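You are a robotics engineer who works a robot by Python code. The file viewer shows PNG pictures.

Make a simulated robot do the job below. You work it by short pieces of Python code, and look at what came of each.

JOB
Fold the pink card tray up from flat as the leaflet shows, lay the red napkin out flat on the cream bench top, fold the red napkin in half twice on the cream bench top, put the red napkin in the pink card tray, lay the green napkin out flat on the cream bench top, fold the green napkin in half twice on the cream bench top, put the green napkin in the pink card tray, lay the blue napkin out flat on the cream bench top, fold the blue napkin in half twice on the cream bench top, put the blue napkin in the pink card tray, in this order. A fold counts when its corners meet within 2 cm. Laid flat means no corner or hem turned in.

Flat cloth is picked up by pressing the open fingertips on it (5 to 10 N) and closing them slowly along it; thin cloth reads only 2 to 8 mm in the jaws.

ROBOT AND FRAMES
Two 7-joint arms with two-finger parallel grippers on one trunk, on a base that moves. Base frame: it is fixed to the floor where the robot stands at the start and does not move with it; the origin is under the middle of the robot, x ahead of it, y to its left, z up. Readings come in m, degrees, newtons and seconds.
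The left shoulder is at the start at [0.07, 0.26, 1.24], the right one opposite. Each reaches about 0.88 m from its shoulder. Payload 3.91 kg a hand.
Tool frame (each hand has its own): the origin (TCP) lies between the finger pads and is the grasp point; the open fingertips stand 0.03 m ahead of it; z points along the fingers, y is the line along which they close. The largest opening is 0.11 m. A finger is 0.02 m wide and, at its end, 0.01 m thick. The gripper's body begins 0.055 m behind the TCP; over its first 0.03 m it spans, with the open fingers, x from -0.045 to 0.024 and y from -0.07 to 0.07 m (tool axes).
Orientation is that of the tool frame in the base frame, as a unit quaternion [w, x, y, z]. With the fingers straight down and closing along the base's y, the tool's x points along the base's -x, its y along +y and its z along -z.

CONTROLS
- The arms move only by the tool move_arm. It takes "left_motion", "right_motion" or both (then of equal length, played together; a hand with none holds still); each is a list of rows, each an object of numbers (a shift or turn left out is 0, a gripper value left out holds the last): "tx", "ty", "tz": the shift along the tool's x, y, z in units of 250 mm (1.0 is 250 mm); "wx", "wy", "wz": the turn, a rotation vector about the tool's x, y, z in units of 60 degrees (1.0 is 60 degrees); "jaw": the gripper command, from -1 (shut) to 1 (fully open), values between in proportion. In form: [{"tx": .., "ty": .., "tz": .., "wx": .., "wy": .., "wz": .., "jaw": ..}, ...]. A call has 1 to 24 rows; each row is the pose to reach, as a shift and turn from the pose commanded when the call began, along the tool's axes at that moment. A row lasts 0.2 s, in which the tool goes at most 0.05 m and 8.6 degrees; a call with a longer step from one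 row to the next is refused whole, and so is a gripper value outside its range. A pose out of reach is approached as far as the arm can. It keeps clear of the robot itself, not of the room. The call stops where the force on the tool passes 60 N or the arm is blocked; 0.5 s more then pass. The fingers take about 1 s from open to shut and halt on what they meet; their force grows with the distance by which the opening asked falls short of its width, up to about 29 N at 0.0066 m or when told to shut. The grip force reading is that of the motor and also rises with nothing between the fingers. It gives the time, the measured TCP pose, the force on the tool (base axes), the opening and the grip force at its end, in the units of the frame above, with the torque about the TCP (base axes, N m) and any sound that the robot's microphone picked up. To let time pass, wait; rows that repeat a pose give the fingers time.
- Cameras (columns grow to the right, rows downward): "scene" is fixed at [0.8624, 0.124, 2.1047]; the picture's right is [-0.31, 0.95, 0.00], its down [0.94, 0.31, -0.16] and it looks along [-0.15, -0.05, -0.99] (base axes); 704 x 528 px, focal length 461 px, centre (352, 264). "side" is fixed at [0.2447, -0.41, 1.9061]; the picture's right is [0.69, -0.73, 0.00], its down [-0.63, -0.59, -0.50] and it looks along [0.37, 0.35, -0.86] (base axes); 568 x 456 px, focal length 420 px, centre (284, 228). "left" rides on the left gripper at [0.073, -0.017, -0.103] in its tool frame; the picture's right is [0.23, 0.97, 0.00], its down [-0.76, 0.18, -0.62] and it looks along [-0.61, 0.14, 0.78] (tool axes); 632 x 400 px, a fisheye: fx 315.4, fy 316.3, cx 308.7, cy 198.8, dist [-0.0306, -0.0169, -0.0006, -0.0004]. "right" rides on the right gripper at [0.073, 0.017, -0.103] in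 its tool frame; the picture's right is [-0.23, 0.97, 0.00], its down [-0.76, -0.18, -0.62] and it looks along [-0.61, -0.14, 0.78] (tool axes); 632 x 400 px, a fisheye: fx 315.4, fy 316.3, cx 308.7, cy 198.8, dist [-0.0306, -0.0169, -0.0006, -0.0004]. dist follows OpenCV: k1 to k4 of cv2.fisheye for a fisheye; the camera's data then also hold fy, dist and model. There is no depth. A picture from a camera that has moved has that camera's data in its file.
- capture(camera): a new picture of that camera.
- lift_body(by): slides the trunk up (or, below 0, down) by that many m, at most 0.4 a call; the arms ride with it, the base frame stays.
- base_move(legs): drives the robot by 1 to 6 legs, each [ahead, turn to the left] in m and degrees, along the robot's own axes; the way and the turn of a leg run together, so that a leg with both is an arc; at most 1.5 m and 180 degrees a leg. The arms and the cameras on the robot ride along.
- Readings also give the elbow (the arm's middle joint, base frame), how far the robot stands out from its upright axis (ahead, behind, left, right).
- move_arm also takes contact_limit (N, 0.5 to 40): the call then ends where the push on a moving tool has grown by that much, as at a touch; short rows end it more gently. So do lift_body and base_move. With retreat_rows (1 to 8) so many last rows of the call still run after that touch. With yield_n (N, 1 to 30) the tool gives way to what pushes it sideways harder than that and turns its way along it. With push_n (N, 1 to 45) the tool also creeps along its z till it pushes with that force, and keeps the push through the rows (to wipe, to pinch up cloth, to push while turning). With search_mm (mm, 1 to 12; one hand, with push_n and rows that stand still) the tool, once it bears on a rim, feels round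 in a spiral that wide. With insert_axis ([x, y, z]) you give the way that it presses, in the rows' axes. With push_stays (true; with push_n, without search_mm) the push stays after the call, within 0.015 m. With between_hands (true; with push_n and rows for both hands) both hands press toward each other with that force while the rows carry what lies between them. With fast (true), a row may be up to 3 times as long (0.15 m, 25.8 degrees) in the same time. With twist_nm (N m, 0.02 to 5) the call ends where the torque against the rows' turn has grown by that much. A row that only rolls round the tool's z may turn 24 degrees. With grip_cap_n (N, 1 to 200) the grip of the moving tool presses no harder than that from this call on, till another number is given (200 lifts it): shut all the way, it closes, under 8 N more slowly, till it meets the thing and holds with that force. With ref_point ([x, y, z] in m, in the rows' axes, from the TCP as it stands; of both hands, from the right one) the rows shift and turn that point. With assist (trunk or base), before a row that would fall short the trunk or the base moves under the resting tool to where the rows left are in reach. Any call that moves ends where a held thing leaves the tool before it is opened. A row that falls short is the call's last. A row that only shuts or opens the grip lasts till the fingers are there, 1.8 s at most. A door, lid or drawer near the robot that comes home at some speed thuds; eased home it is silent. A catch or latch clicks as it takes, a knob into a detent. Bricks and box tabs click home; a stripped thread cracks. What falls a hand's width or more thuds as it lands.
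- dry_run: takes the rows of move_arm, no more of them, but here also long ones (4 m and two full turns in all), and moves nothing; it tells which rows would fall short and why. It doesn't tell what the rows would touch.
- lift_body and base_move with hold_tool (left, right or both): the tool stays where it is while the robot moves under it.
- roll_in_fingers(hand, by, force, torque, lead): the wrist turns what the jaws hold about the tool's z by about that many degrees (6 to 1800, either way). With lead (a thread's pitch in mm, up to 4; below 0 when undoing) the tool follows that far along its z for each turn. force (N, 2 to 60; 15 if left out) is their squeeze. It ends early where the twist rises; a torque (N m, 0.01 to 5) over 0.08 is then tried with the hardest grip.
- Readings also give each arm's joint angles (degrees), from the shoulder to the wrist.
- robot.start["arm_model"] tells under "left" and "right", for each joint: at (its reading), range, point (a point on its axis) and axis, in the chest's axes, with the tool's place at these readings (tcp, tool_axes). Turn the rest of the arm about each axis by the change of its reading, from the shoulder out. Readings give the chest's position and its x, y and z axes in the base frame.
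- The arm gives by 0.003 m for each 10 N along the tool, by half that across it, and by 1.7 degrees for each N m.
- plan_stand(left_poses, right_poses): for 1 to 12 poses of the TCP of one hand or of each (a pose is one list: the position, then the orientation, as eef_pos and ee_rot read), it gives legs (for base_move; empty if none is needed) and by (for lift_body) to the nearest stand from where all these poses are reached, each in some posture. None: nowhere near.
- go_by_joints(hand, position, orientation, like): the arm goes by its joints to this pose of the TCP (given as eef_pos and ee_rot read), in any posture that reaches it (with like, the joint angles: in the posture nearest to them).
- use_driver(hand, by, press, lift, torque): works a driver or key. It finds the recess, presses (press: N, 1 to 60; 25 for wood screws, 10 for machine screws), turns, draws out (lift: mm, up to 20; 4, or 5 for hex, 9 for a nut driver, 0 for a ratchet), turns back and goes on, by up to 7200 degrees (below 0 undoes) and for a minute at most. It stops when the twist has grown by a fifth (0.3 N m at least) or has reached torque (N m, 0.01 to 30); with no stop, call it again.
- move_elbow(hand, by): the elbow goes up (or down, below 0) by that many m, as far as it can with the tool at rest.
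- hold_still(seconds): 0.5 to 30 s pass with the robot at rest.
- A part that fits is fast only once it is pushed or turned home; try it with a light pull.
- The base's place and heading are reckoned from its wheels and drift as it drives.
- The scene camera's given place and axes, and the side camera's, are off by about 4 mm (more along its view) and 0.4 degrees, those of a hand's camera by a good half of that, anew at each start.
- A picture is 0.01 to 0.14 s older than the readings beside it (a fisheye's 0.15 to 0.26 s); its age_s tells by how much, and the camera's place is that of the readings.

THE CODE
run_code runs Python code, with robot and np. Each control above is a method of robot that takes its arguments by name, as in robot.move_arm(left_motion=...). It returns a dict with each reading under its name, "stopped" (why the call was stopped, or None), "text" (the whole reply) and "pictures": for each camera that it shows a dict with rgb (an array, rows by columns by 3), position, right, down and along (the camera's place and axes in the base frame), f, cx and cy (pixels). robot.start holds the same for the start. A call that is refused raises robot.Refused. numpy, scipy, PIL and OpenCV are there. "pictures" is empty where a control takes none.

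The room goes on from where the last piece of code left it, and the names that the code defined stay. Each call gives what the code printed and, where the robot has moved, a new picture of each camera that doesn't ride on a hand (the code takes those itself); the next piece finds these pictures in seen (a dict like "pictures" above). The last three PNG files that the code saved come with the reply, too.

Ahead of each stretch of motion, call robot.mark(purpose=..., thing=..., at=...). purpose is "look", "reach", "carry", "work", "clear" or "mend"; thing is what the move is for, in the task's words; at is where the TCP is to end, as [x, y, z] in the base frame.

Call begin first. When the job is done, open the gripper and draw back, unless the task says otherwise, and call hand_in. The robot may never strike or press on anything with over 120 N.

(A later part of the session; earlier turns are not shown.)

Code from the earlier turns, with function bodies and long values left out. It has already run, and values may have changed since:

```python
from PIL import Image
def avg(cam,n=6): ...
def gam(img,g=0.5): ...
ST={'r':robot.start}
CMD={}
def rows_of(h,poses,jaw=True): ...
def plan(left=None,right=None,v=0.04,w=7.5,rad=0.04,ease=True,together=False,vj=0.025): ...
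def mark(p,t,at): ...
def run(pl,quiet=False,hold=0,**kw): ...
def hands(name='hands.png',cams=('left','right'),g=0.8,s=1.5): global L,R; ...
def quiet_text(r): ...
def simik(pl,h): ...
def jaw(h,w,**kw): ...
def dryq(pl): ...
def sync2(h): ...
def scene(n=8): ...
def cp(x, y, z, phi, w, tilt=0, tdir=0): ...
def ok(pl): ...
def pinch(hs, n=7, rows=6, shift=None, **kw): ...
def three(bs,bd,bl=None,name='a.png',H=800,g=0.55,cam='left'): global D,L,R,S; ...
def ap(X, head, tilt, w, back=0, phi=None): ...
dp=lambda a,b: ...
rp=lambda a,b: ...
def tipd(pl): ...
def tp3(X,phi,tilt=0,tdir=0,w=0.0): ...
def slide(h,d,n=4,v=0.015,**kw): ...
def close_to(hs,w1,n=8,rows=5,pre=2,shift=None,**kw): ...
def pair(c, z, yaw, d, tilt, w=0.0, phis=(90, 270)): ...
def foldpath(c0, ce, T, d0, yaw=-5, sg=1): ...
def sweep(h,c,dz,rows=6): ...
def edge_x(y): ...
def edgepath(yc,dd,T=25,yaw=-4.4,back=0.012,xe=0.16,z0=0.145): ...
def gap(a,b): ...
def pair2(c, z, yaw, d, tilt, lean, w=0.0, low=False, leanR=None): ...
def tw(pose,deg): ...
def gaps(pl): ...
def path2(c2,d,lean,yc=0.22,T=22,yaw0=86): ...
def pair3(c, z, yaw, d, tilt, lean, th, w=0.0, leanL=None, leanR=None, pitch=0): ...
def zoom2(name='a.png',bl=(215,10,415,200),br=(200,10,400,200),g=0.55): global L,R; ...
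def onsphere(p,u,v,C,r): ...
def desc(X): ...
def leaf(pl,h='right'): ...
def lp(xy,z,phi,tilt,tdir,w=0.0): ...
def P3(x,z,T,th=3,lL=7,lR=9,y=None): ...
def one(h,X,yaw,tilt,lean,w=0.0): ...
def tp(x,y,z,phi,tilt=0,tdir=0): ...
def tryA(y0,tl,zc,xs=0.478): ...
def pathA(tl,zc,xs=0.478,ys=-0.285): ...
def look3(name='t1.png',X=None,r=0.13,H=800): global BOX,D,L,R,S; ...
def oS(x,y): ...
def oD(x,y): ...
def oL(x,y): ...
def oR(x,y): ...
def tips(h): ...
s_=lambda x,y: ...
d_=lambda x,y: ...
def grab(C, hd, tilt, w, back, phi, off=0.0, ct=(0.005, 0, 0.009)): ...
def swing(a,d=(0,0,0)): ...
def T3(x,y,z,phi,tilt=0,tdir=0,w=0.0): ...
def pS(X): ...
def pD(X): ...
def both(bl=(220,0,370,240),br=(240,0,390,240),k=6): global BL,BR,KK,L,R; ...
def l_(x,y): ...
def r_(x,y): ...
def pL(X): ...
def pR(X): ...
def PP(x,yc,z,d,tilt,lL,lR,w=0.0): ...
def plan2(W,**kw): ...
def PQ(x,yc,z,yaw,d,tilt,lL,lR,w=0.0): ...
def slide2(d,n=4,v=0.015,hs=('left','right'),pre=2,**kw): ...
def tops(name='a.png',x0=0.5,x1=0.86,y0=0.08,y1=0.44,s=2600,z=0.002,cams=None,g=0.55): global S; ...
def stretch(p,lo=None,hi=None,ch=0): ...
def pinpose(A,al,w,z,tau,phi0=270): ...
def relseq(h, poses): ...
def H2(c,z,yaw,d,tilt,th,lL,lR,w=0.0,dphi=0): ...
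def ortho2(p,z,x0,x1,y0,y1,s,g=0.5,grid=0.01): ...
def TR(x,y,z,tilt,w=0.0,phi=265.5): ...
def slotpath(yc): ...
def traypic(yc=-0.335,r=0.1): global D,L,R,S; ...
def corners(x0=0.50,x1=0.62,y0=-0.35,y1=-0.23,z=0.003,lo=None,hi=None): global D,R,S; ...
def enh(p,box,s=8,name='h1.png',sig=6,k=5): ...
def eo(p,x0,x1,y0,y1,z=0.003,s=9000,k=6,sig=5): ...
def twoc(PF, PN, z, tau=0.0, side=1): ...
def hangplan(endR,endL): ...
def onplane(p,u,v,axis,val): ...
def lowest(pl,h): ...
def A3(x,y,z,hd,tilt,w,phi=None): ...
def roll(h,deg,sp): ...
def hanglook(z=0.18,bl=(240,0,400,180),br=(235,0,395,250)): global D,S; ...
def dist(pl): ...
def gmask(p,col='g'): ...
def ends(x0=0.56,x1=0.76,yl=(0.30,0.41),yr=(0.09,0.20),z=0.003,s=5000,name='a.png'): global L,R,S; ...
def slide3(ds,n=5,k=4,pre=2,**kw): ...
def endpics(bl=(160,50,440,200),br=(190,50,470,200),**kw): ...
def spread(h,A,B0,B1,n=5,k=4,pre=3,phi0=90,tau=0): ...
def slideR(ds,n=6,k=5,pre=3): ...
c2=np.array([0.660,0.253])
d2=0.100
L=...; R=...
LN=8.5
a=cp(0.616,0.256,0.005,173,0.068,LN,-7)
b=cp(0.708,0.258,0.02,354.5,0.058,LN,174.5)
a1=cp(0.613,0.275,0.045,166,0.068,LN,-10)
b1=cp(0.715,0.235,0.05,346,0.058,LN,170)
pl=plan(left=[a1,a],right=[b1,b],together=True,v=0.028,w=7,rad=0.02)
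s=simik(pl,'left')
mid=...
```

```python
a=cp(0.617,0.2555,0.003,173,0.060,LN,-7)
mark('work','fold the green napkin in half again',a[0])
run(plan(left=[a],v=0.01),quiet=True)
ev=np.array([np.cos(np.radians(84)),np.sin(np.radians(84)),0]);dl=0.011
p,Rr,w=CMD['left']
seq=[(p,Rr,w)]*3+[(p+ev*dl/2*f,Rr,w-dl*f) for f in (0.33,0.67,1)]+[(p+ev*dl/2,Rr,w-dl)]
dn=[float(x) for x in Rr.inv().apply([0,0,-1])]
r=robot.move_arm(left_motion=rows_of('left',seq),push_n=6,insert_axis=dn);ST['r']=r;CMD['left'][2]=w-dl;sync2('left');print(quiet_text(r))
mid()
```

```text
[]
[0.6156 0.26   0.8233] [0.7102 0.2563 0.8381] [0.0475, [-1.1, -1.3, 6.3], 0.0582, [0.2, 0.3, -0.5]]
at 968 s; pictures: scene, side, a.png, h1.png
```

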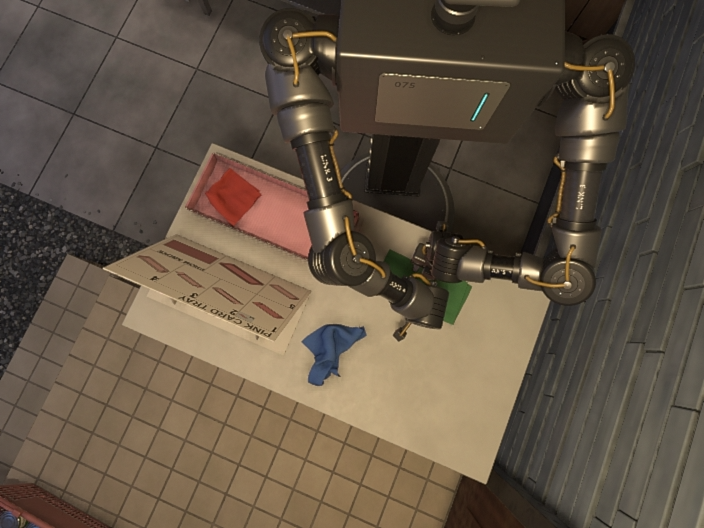

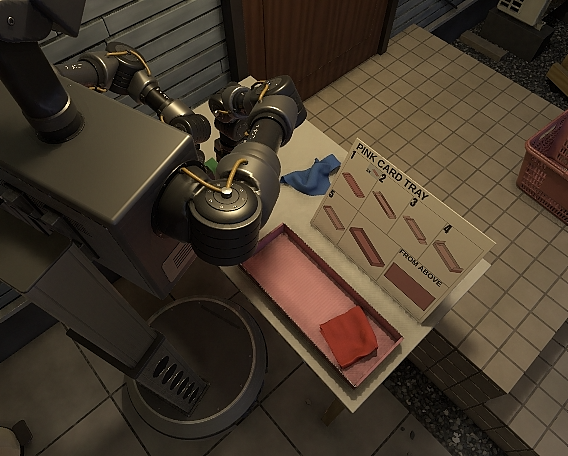

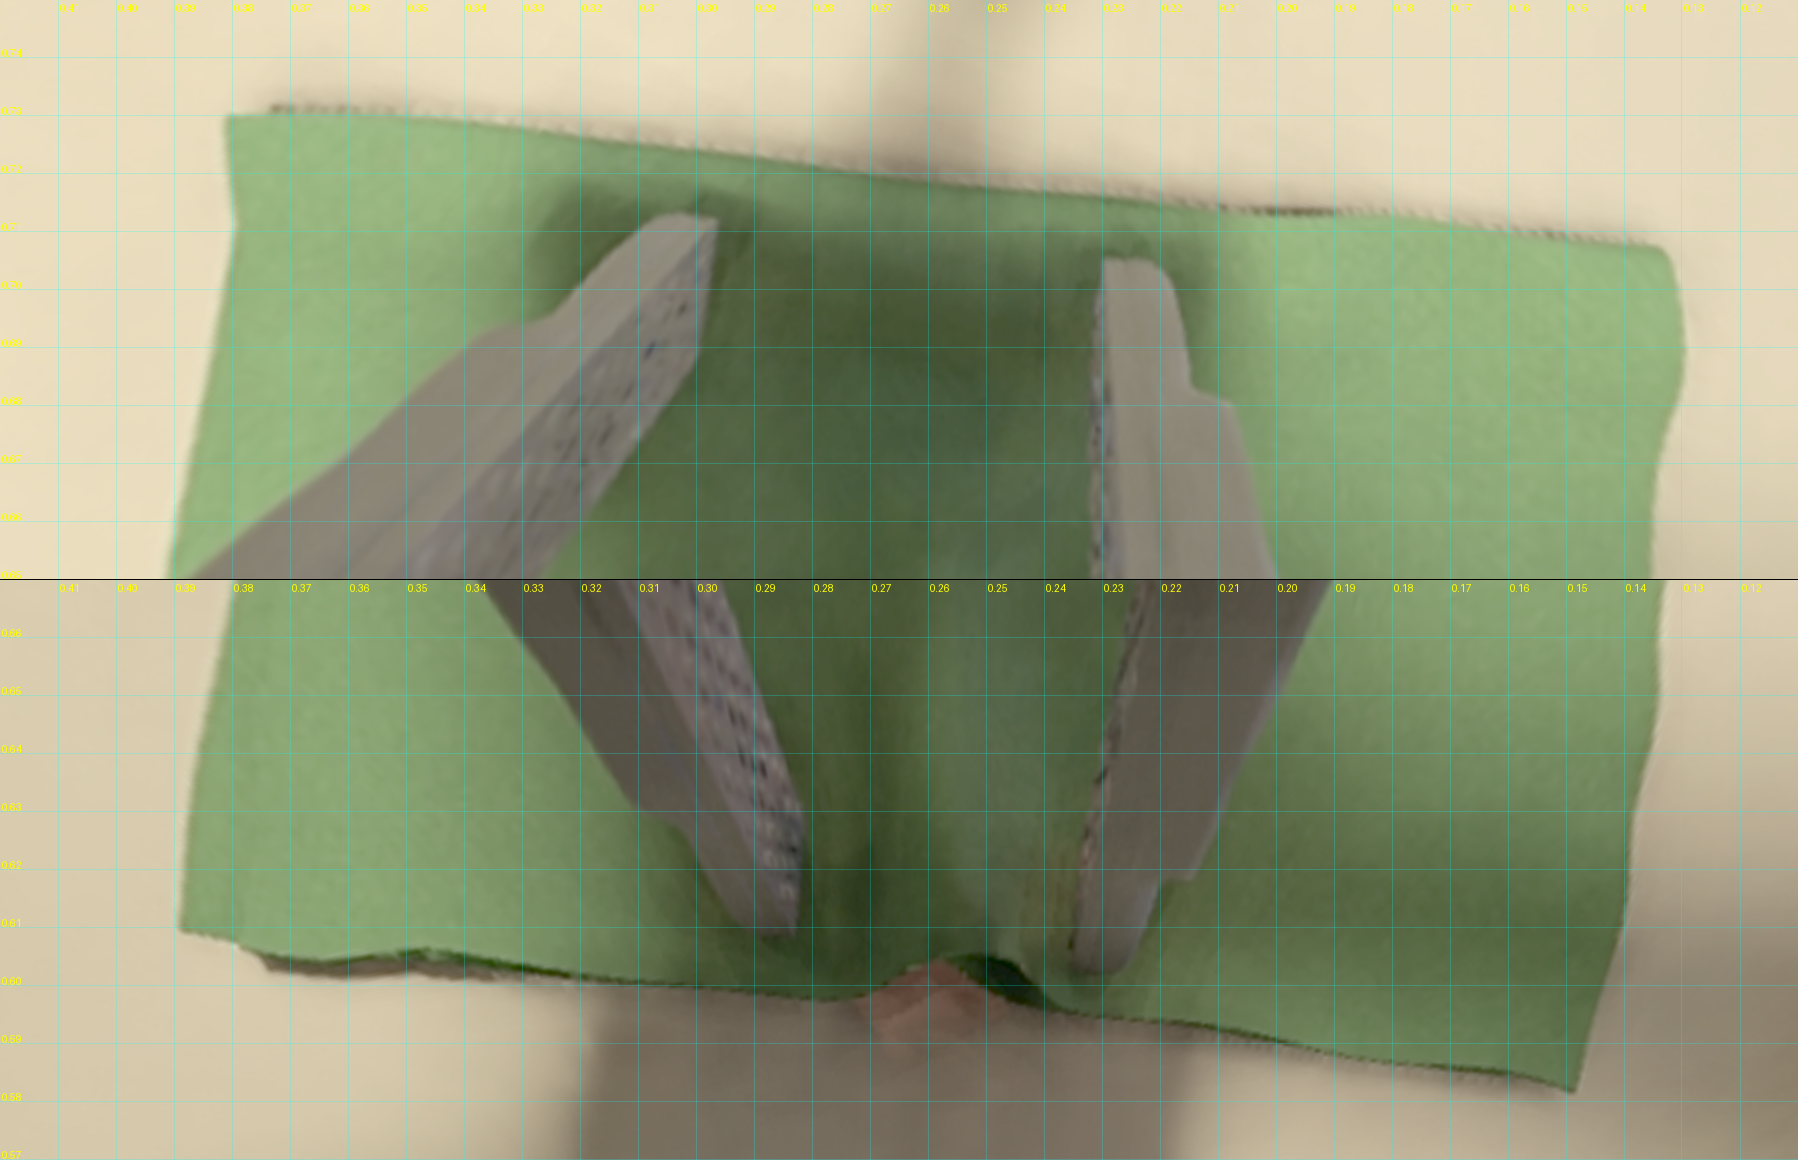

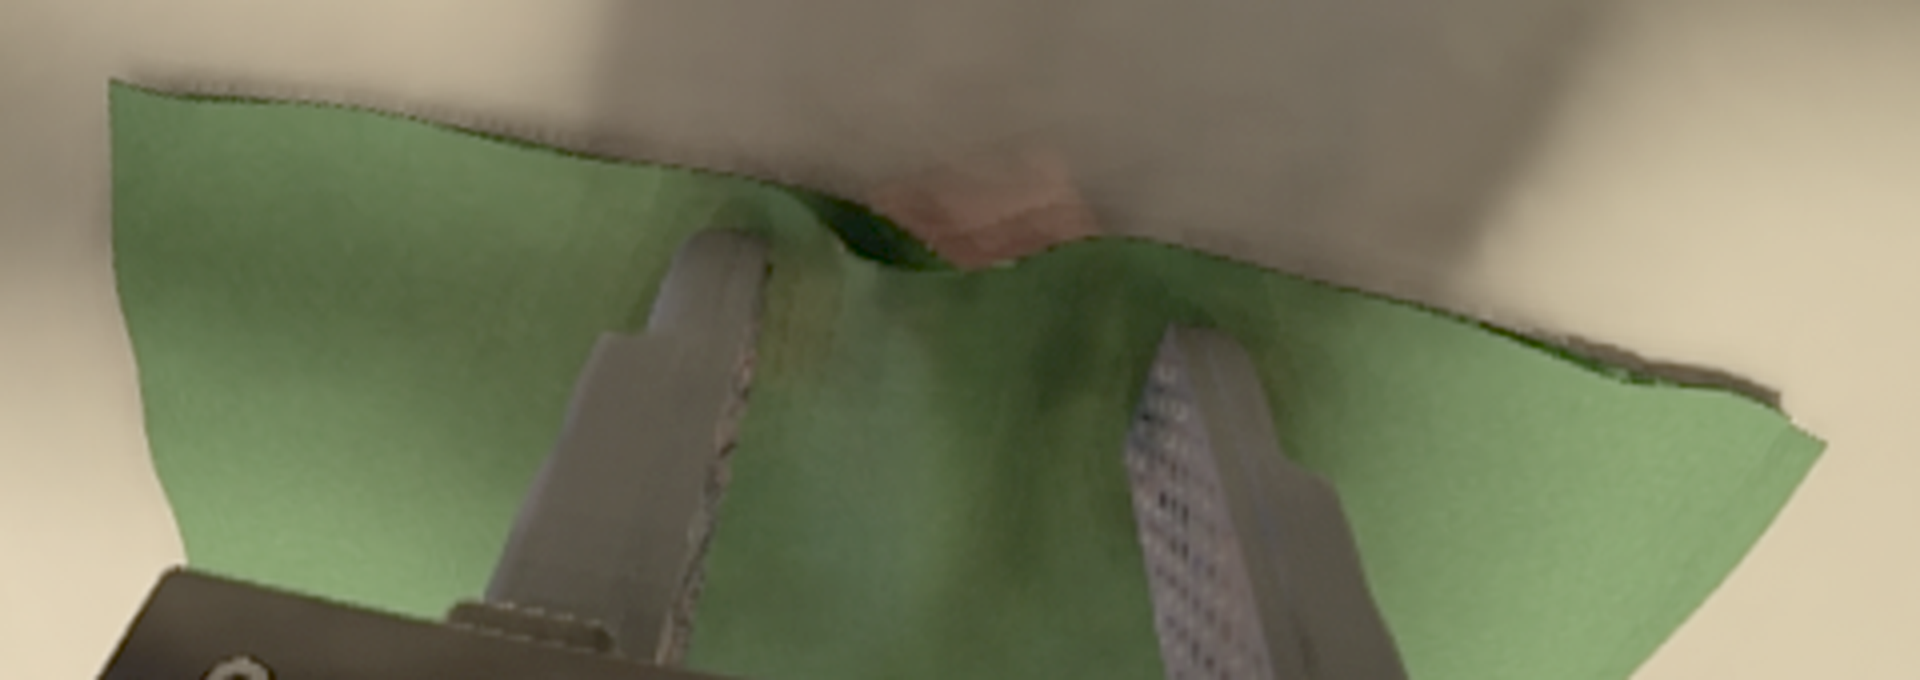

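```python
p,Rr,w=CMD['left']
seq=[(p-ev*dl/2*f,Rr,w+(dl+0.001)*f) for f in (0.33,0.67,1)]
r=robot.move_arm(left_motion=rows_of('left',seq),push_n=5,insert_axis=dn);ST['r']=r;CMD['left'][2]=seq[-1][2];sync2('left')
a=cp(0.6175,0.2635,0.005,173,0.056,LN,-7);b=cp(0.707,0.2555,0.006,354.5,0.056,LN,174.5)
pl=plan(left=[cp(0.617,0.256,0.008,173,0.061,LN,-7),a],right=[cp(0.7075,0.257,0.012,354.5,0.057,LN,174.5),b],together=True,v=0.008,rad=0.003,ease=False)
print(gaps(pl))
if ok(pl):
    run(pl,quiet=True);mid()
```

```text
0.024
[0.6186 0.264  0.8257] [0.7084 0.2545 0.8266] [0.0555, [0.2, 0.1, -0.3], 0.0557, [0.2, 0.0, 1.0]]
at 970 s; pictures: scene, side, a.png, h1.png
```

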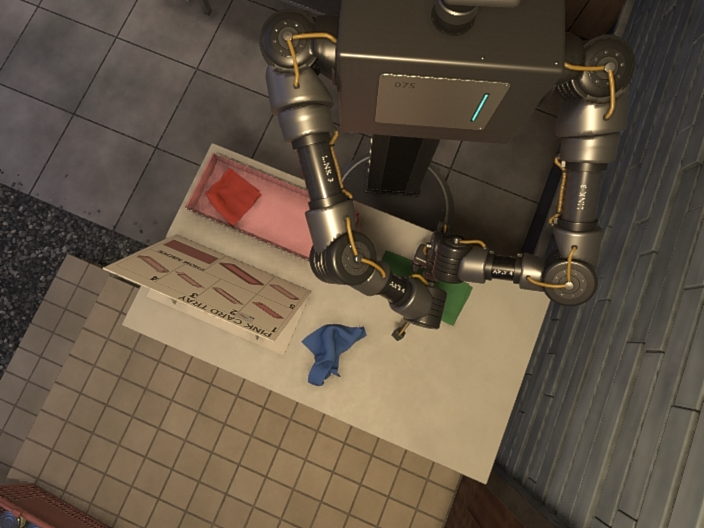

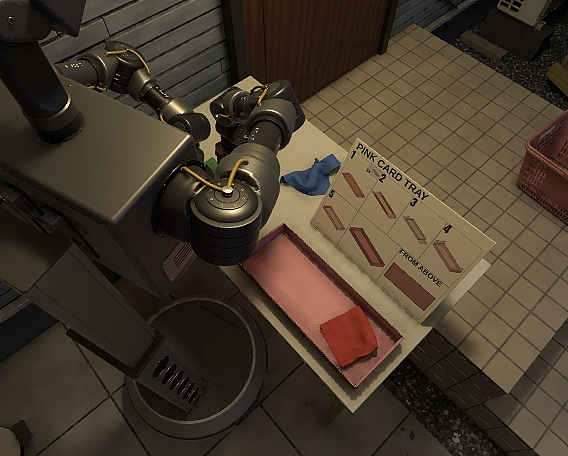

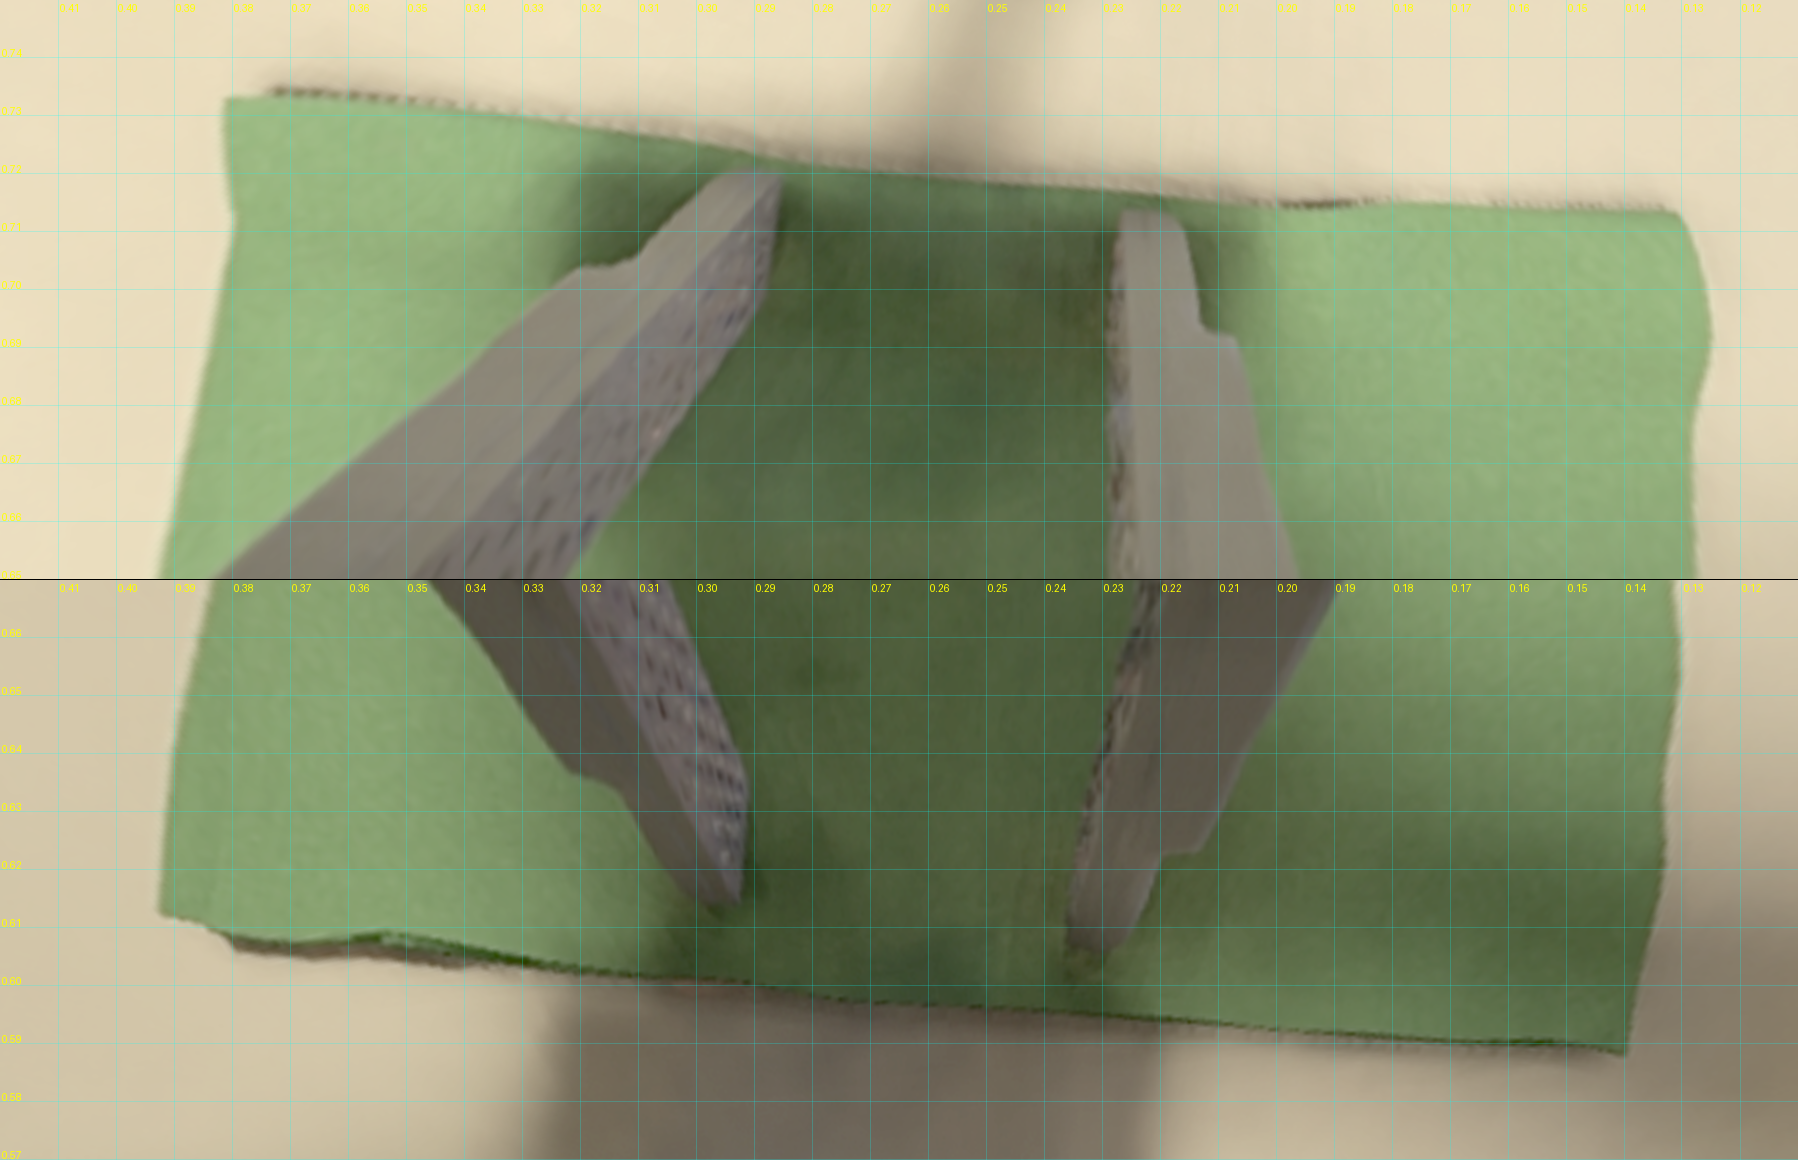

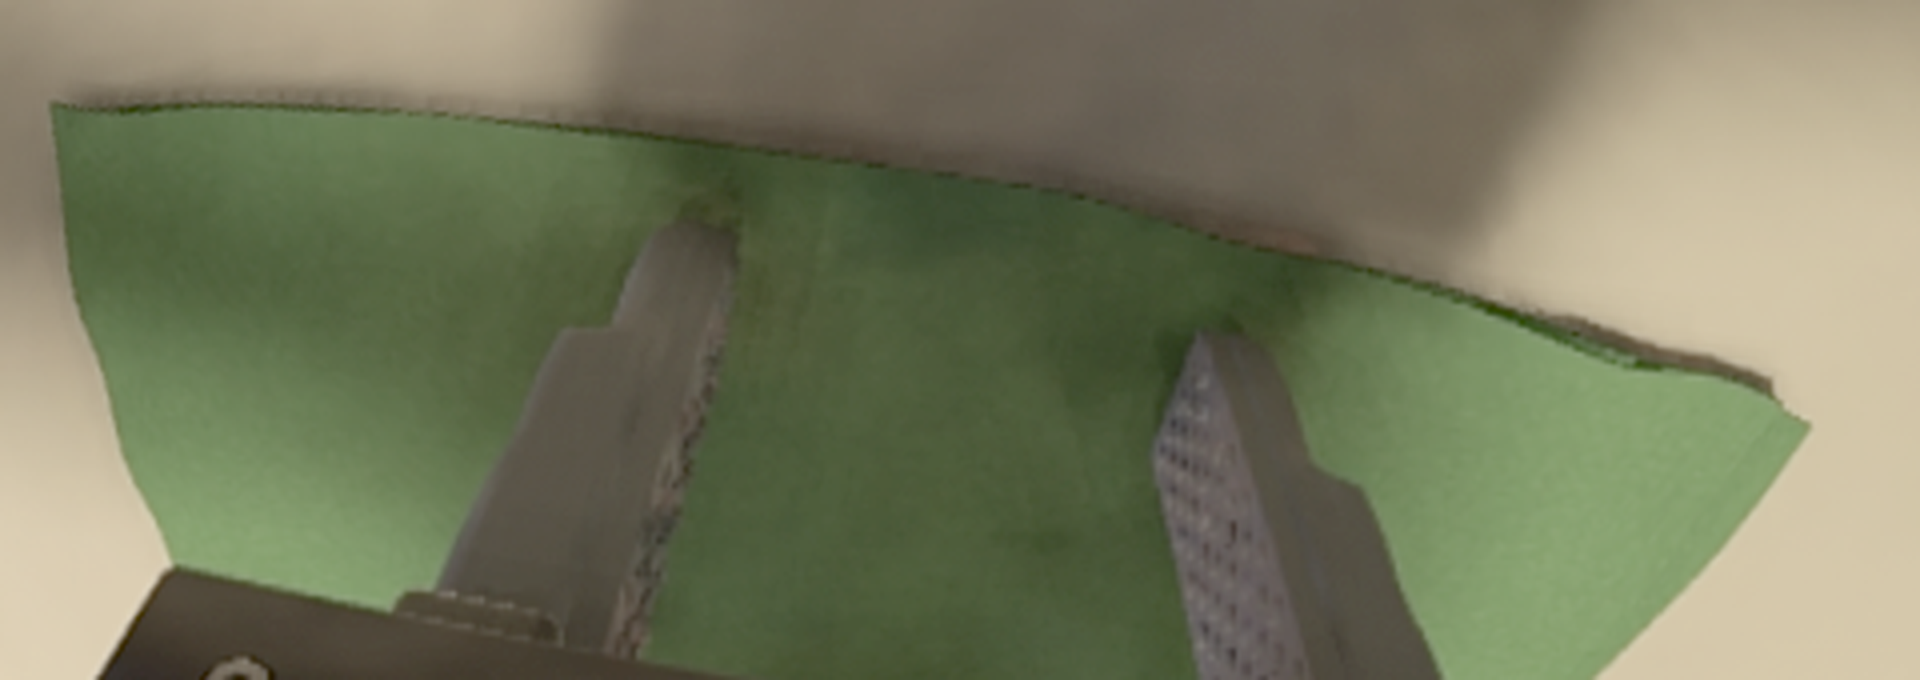

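```python
a=cp(0.6145,0.2642,0.003,173,0.056,LN,-7);b=cp(0.710,0.256,0.003,354.5,0.056,LN,174.5)
run(plan(left=[a],right=[b],together=True,v=0.008,ease=False),quiet=True)
close_to(['left','right'],0.038,12,4,pre=3,insert_axis=dn)
mid()
```

```text
[0.6151 0.2632 0.8237] [0.7112 0.2563 0.8224] [0.0372, [0.2, -1.8, 11.5], 0.0364, [-0.2, 0.4, 9.4]]
at 973 s; pictures: scene, side, a.png, h1.png
```

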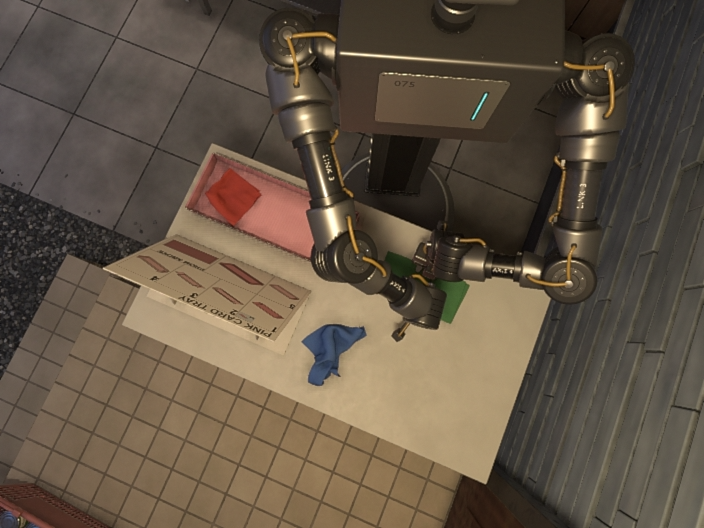

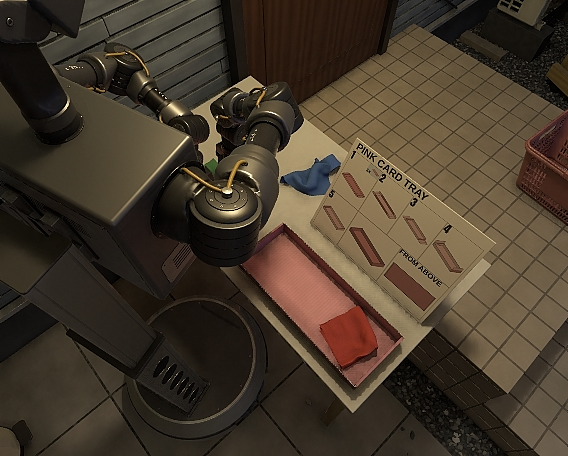

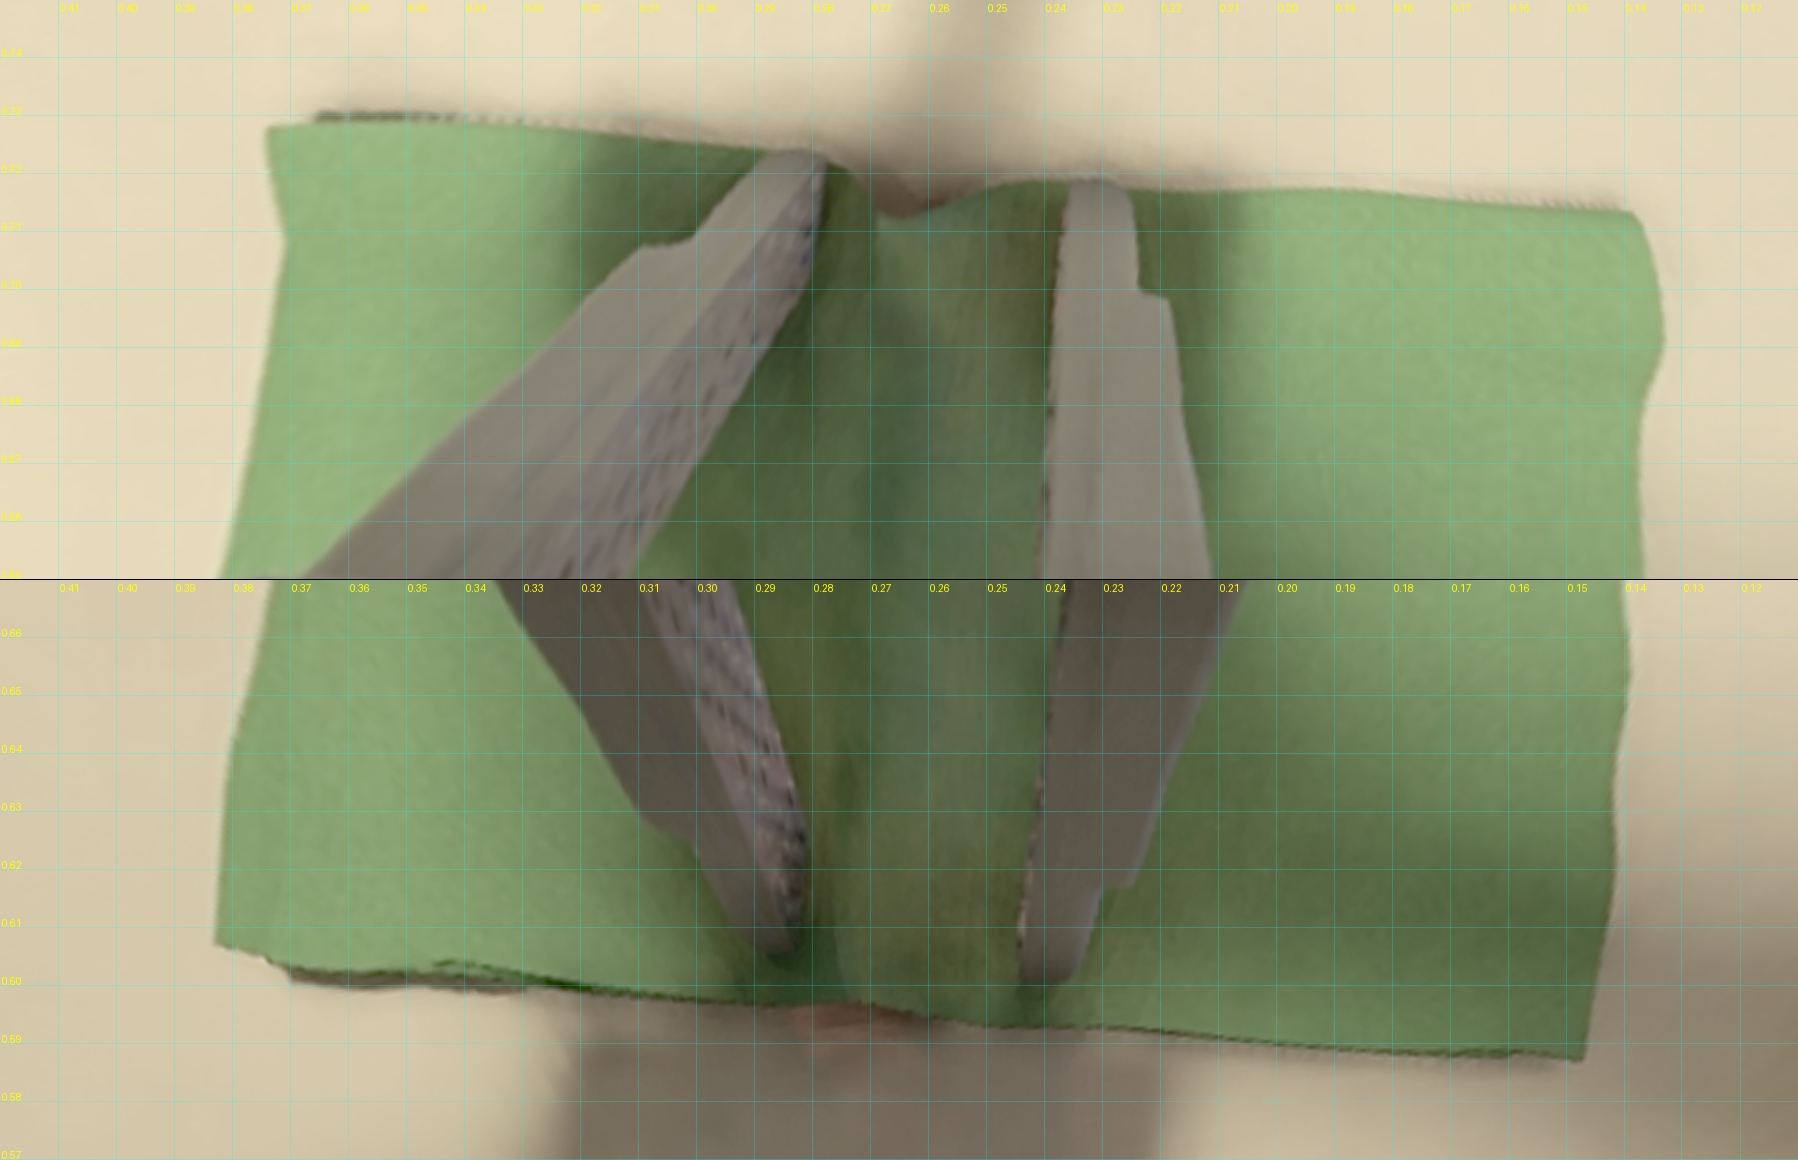

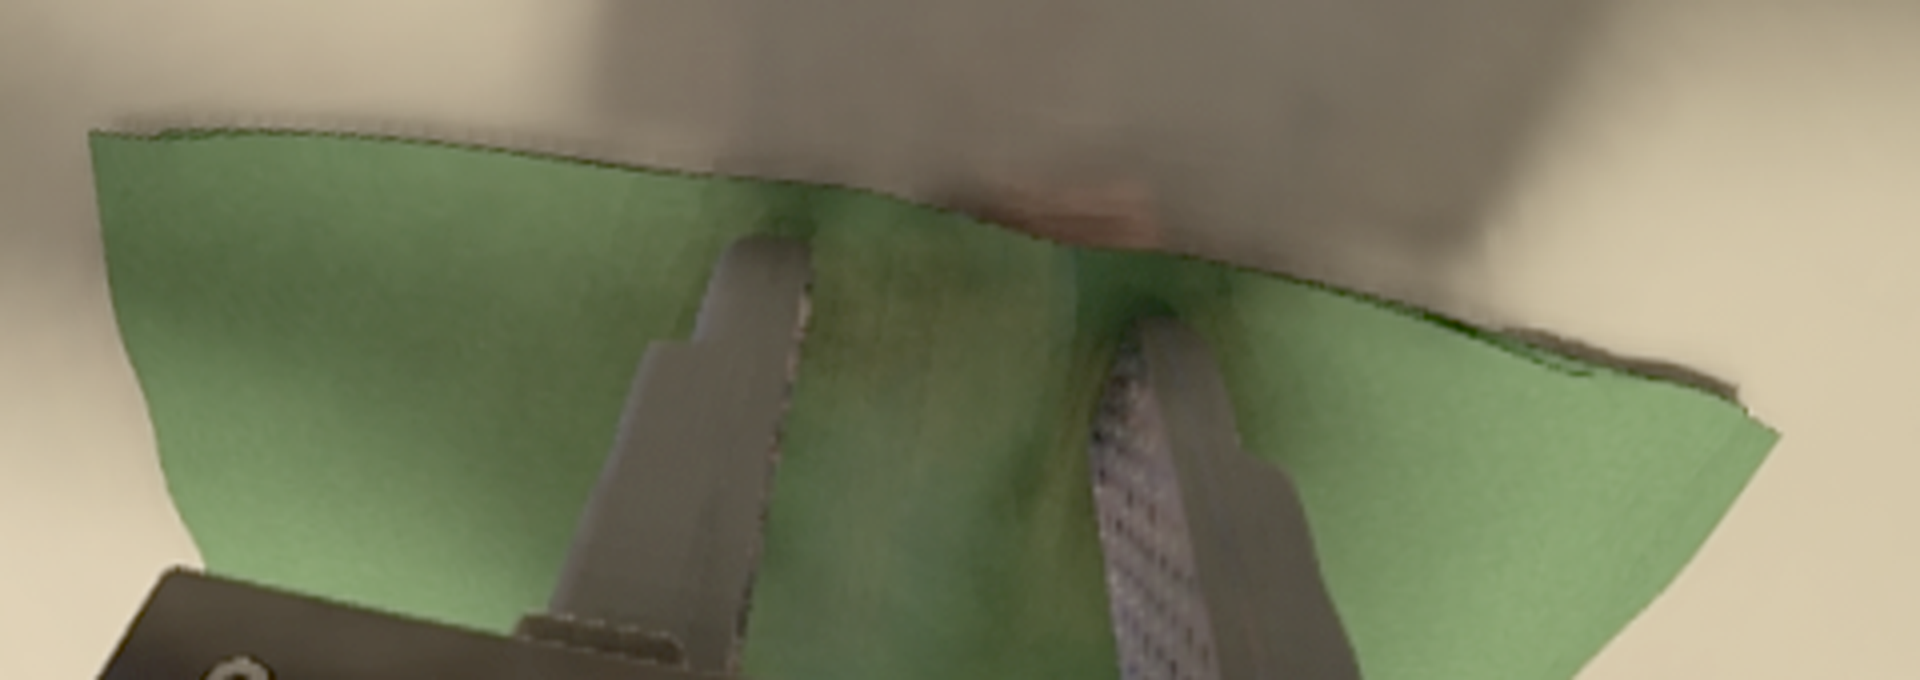

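```python
close_to(['left','right'],0.0,10,6,pre=0,insert_axis=dn)
print([ST['r'][h+k] for h in ('left','right') for k in ('_width','_finger_force')])
if min(ST['r']['left_finger_force'],ST['r']['right_finger_force'])<20:
    jaw(['left','right'],0,grip_cap_n=25);print([ST['r'][h+k] for h in ('left','right') for k in ('_width','_finger_force')])
mid()
a=Image.fromarray(gam(L['rgb'],0.45)).crop((260,80,370,190)).resize((990,990),Image.LANCZOS);b=Image.fromarray(gam(R['rgb'],0.45)).crop((245,80,355,190)).resize((990,990),Image.LANCZOS)
im=Image.new('RGB',(1980,990));im.paste(a,(0,0));im.paste(b,(990,0));im.save('b.png')
```

```text
>> ['stopped in row 5 (left hand): the held thing left the tool; the commanded pose is now the measured one']
[0.0064, 1.0, 0.0041, 0.7]
[0.0036, 29.4, 0.0023, 28.9]
[0.6163 0.2653 0.8245] [0.7129 0.2567 0.8223] [0.0036, [1.3, -0.8, 3.0], 0.0023, [0.0, -0.3, 2.2]]
at 976 s; pictures: scene, side, a.png, h1.png, b.png
```

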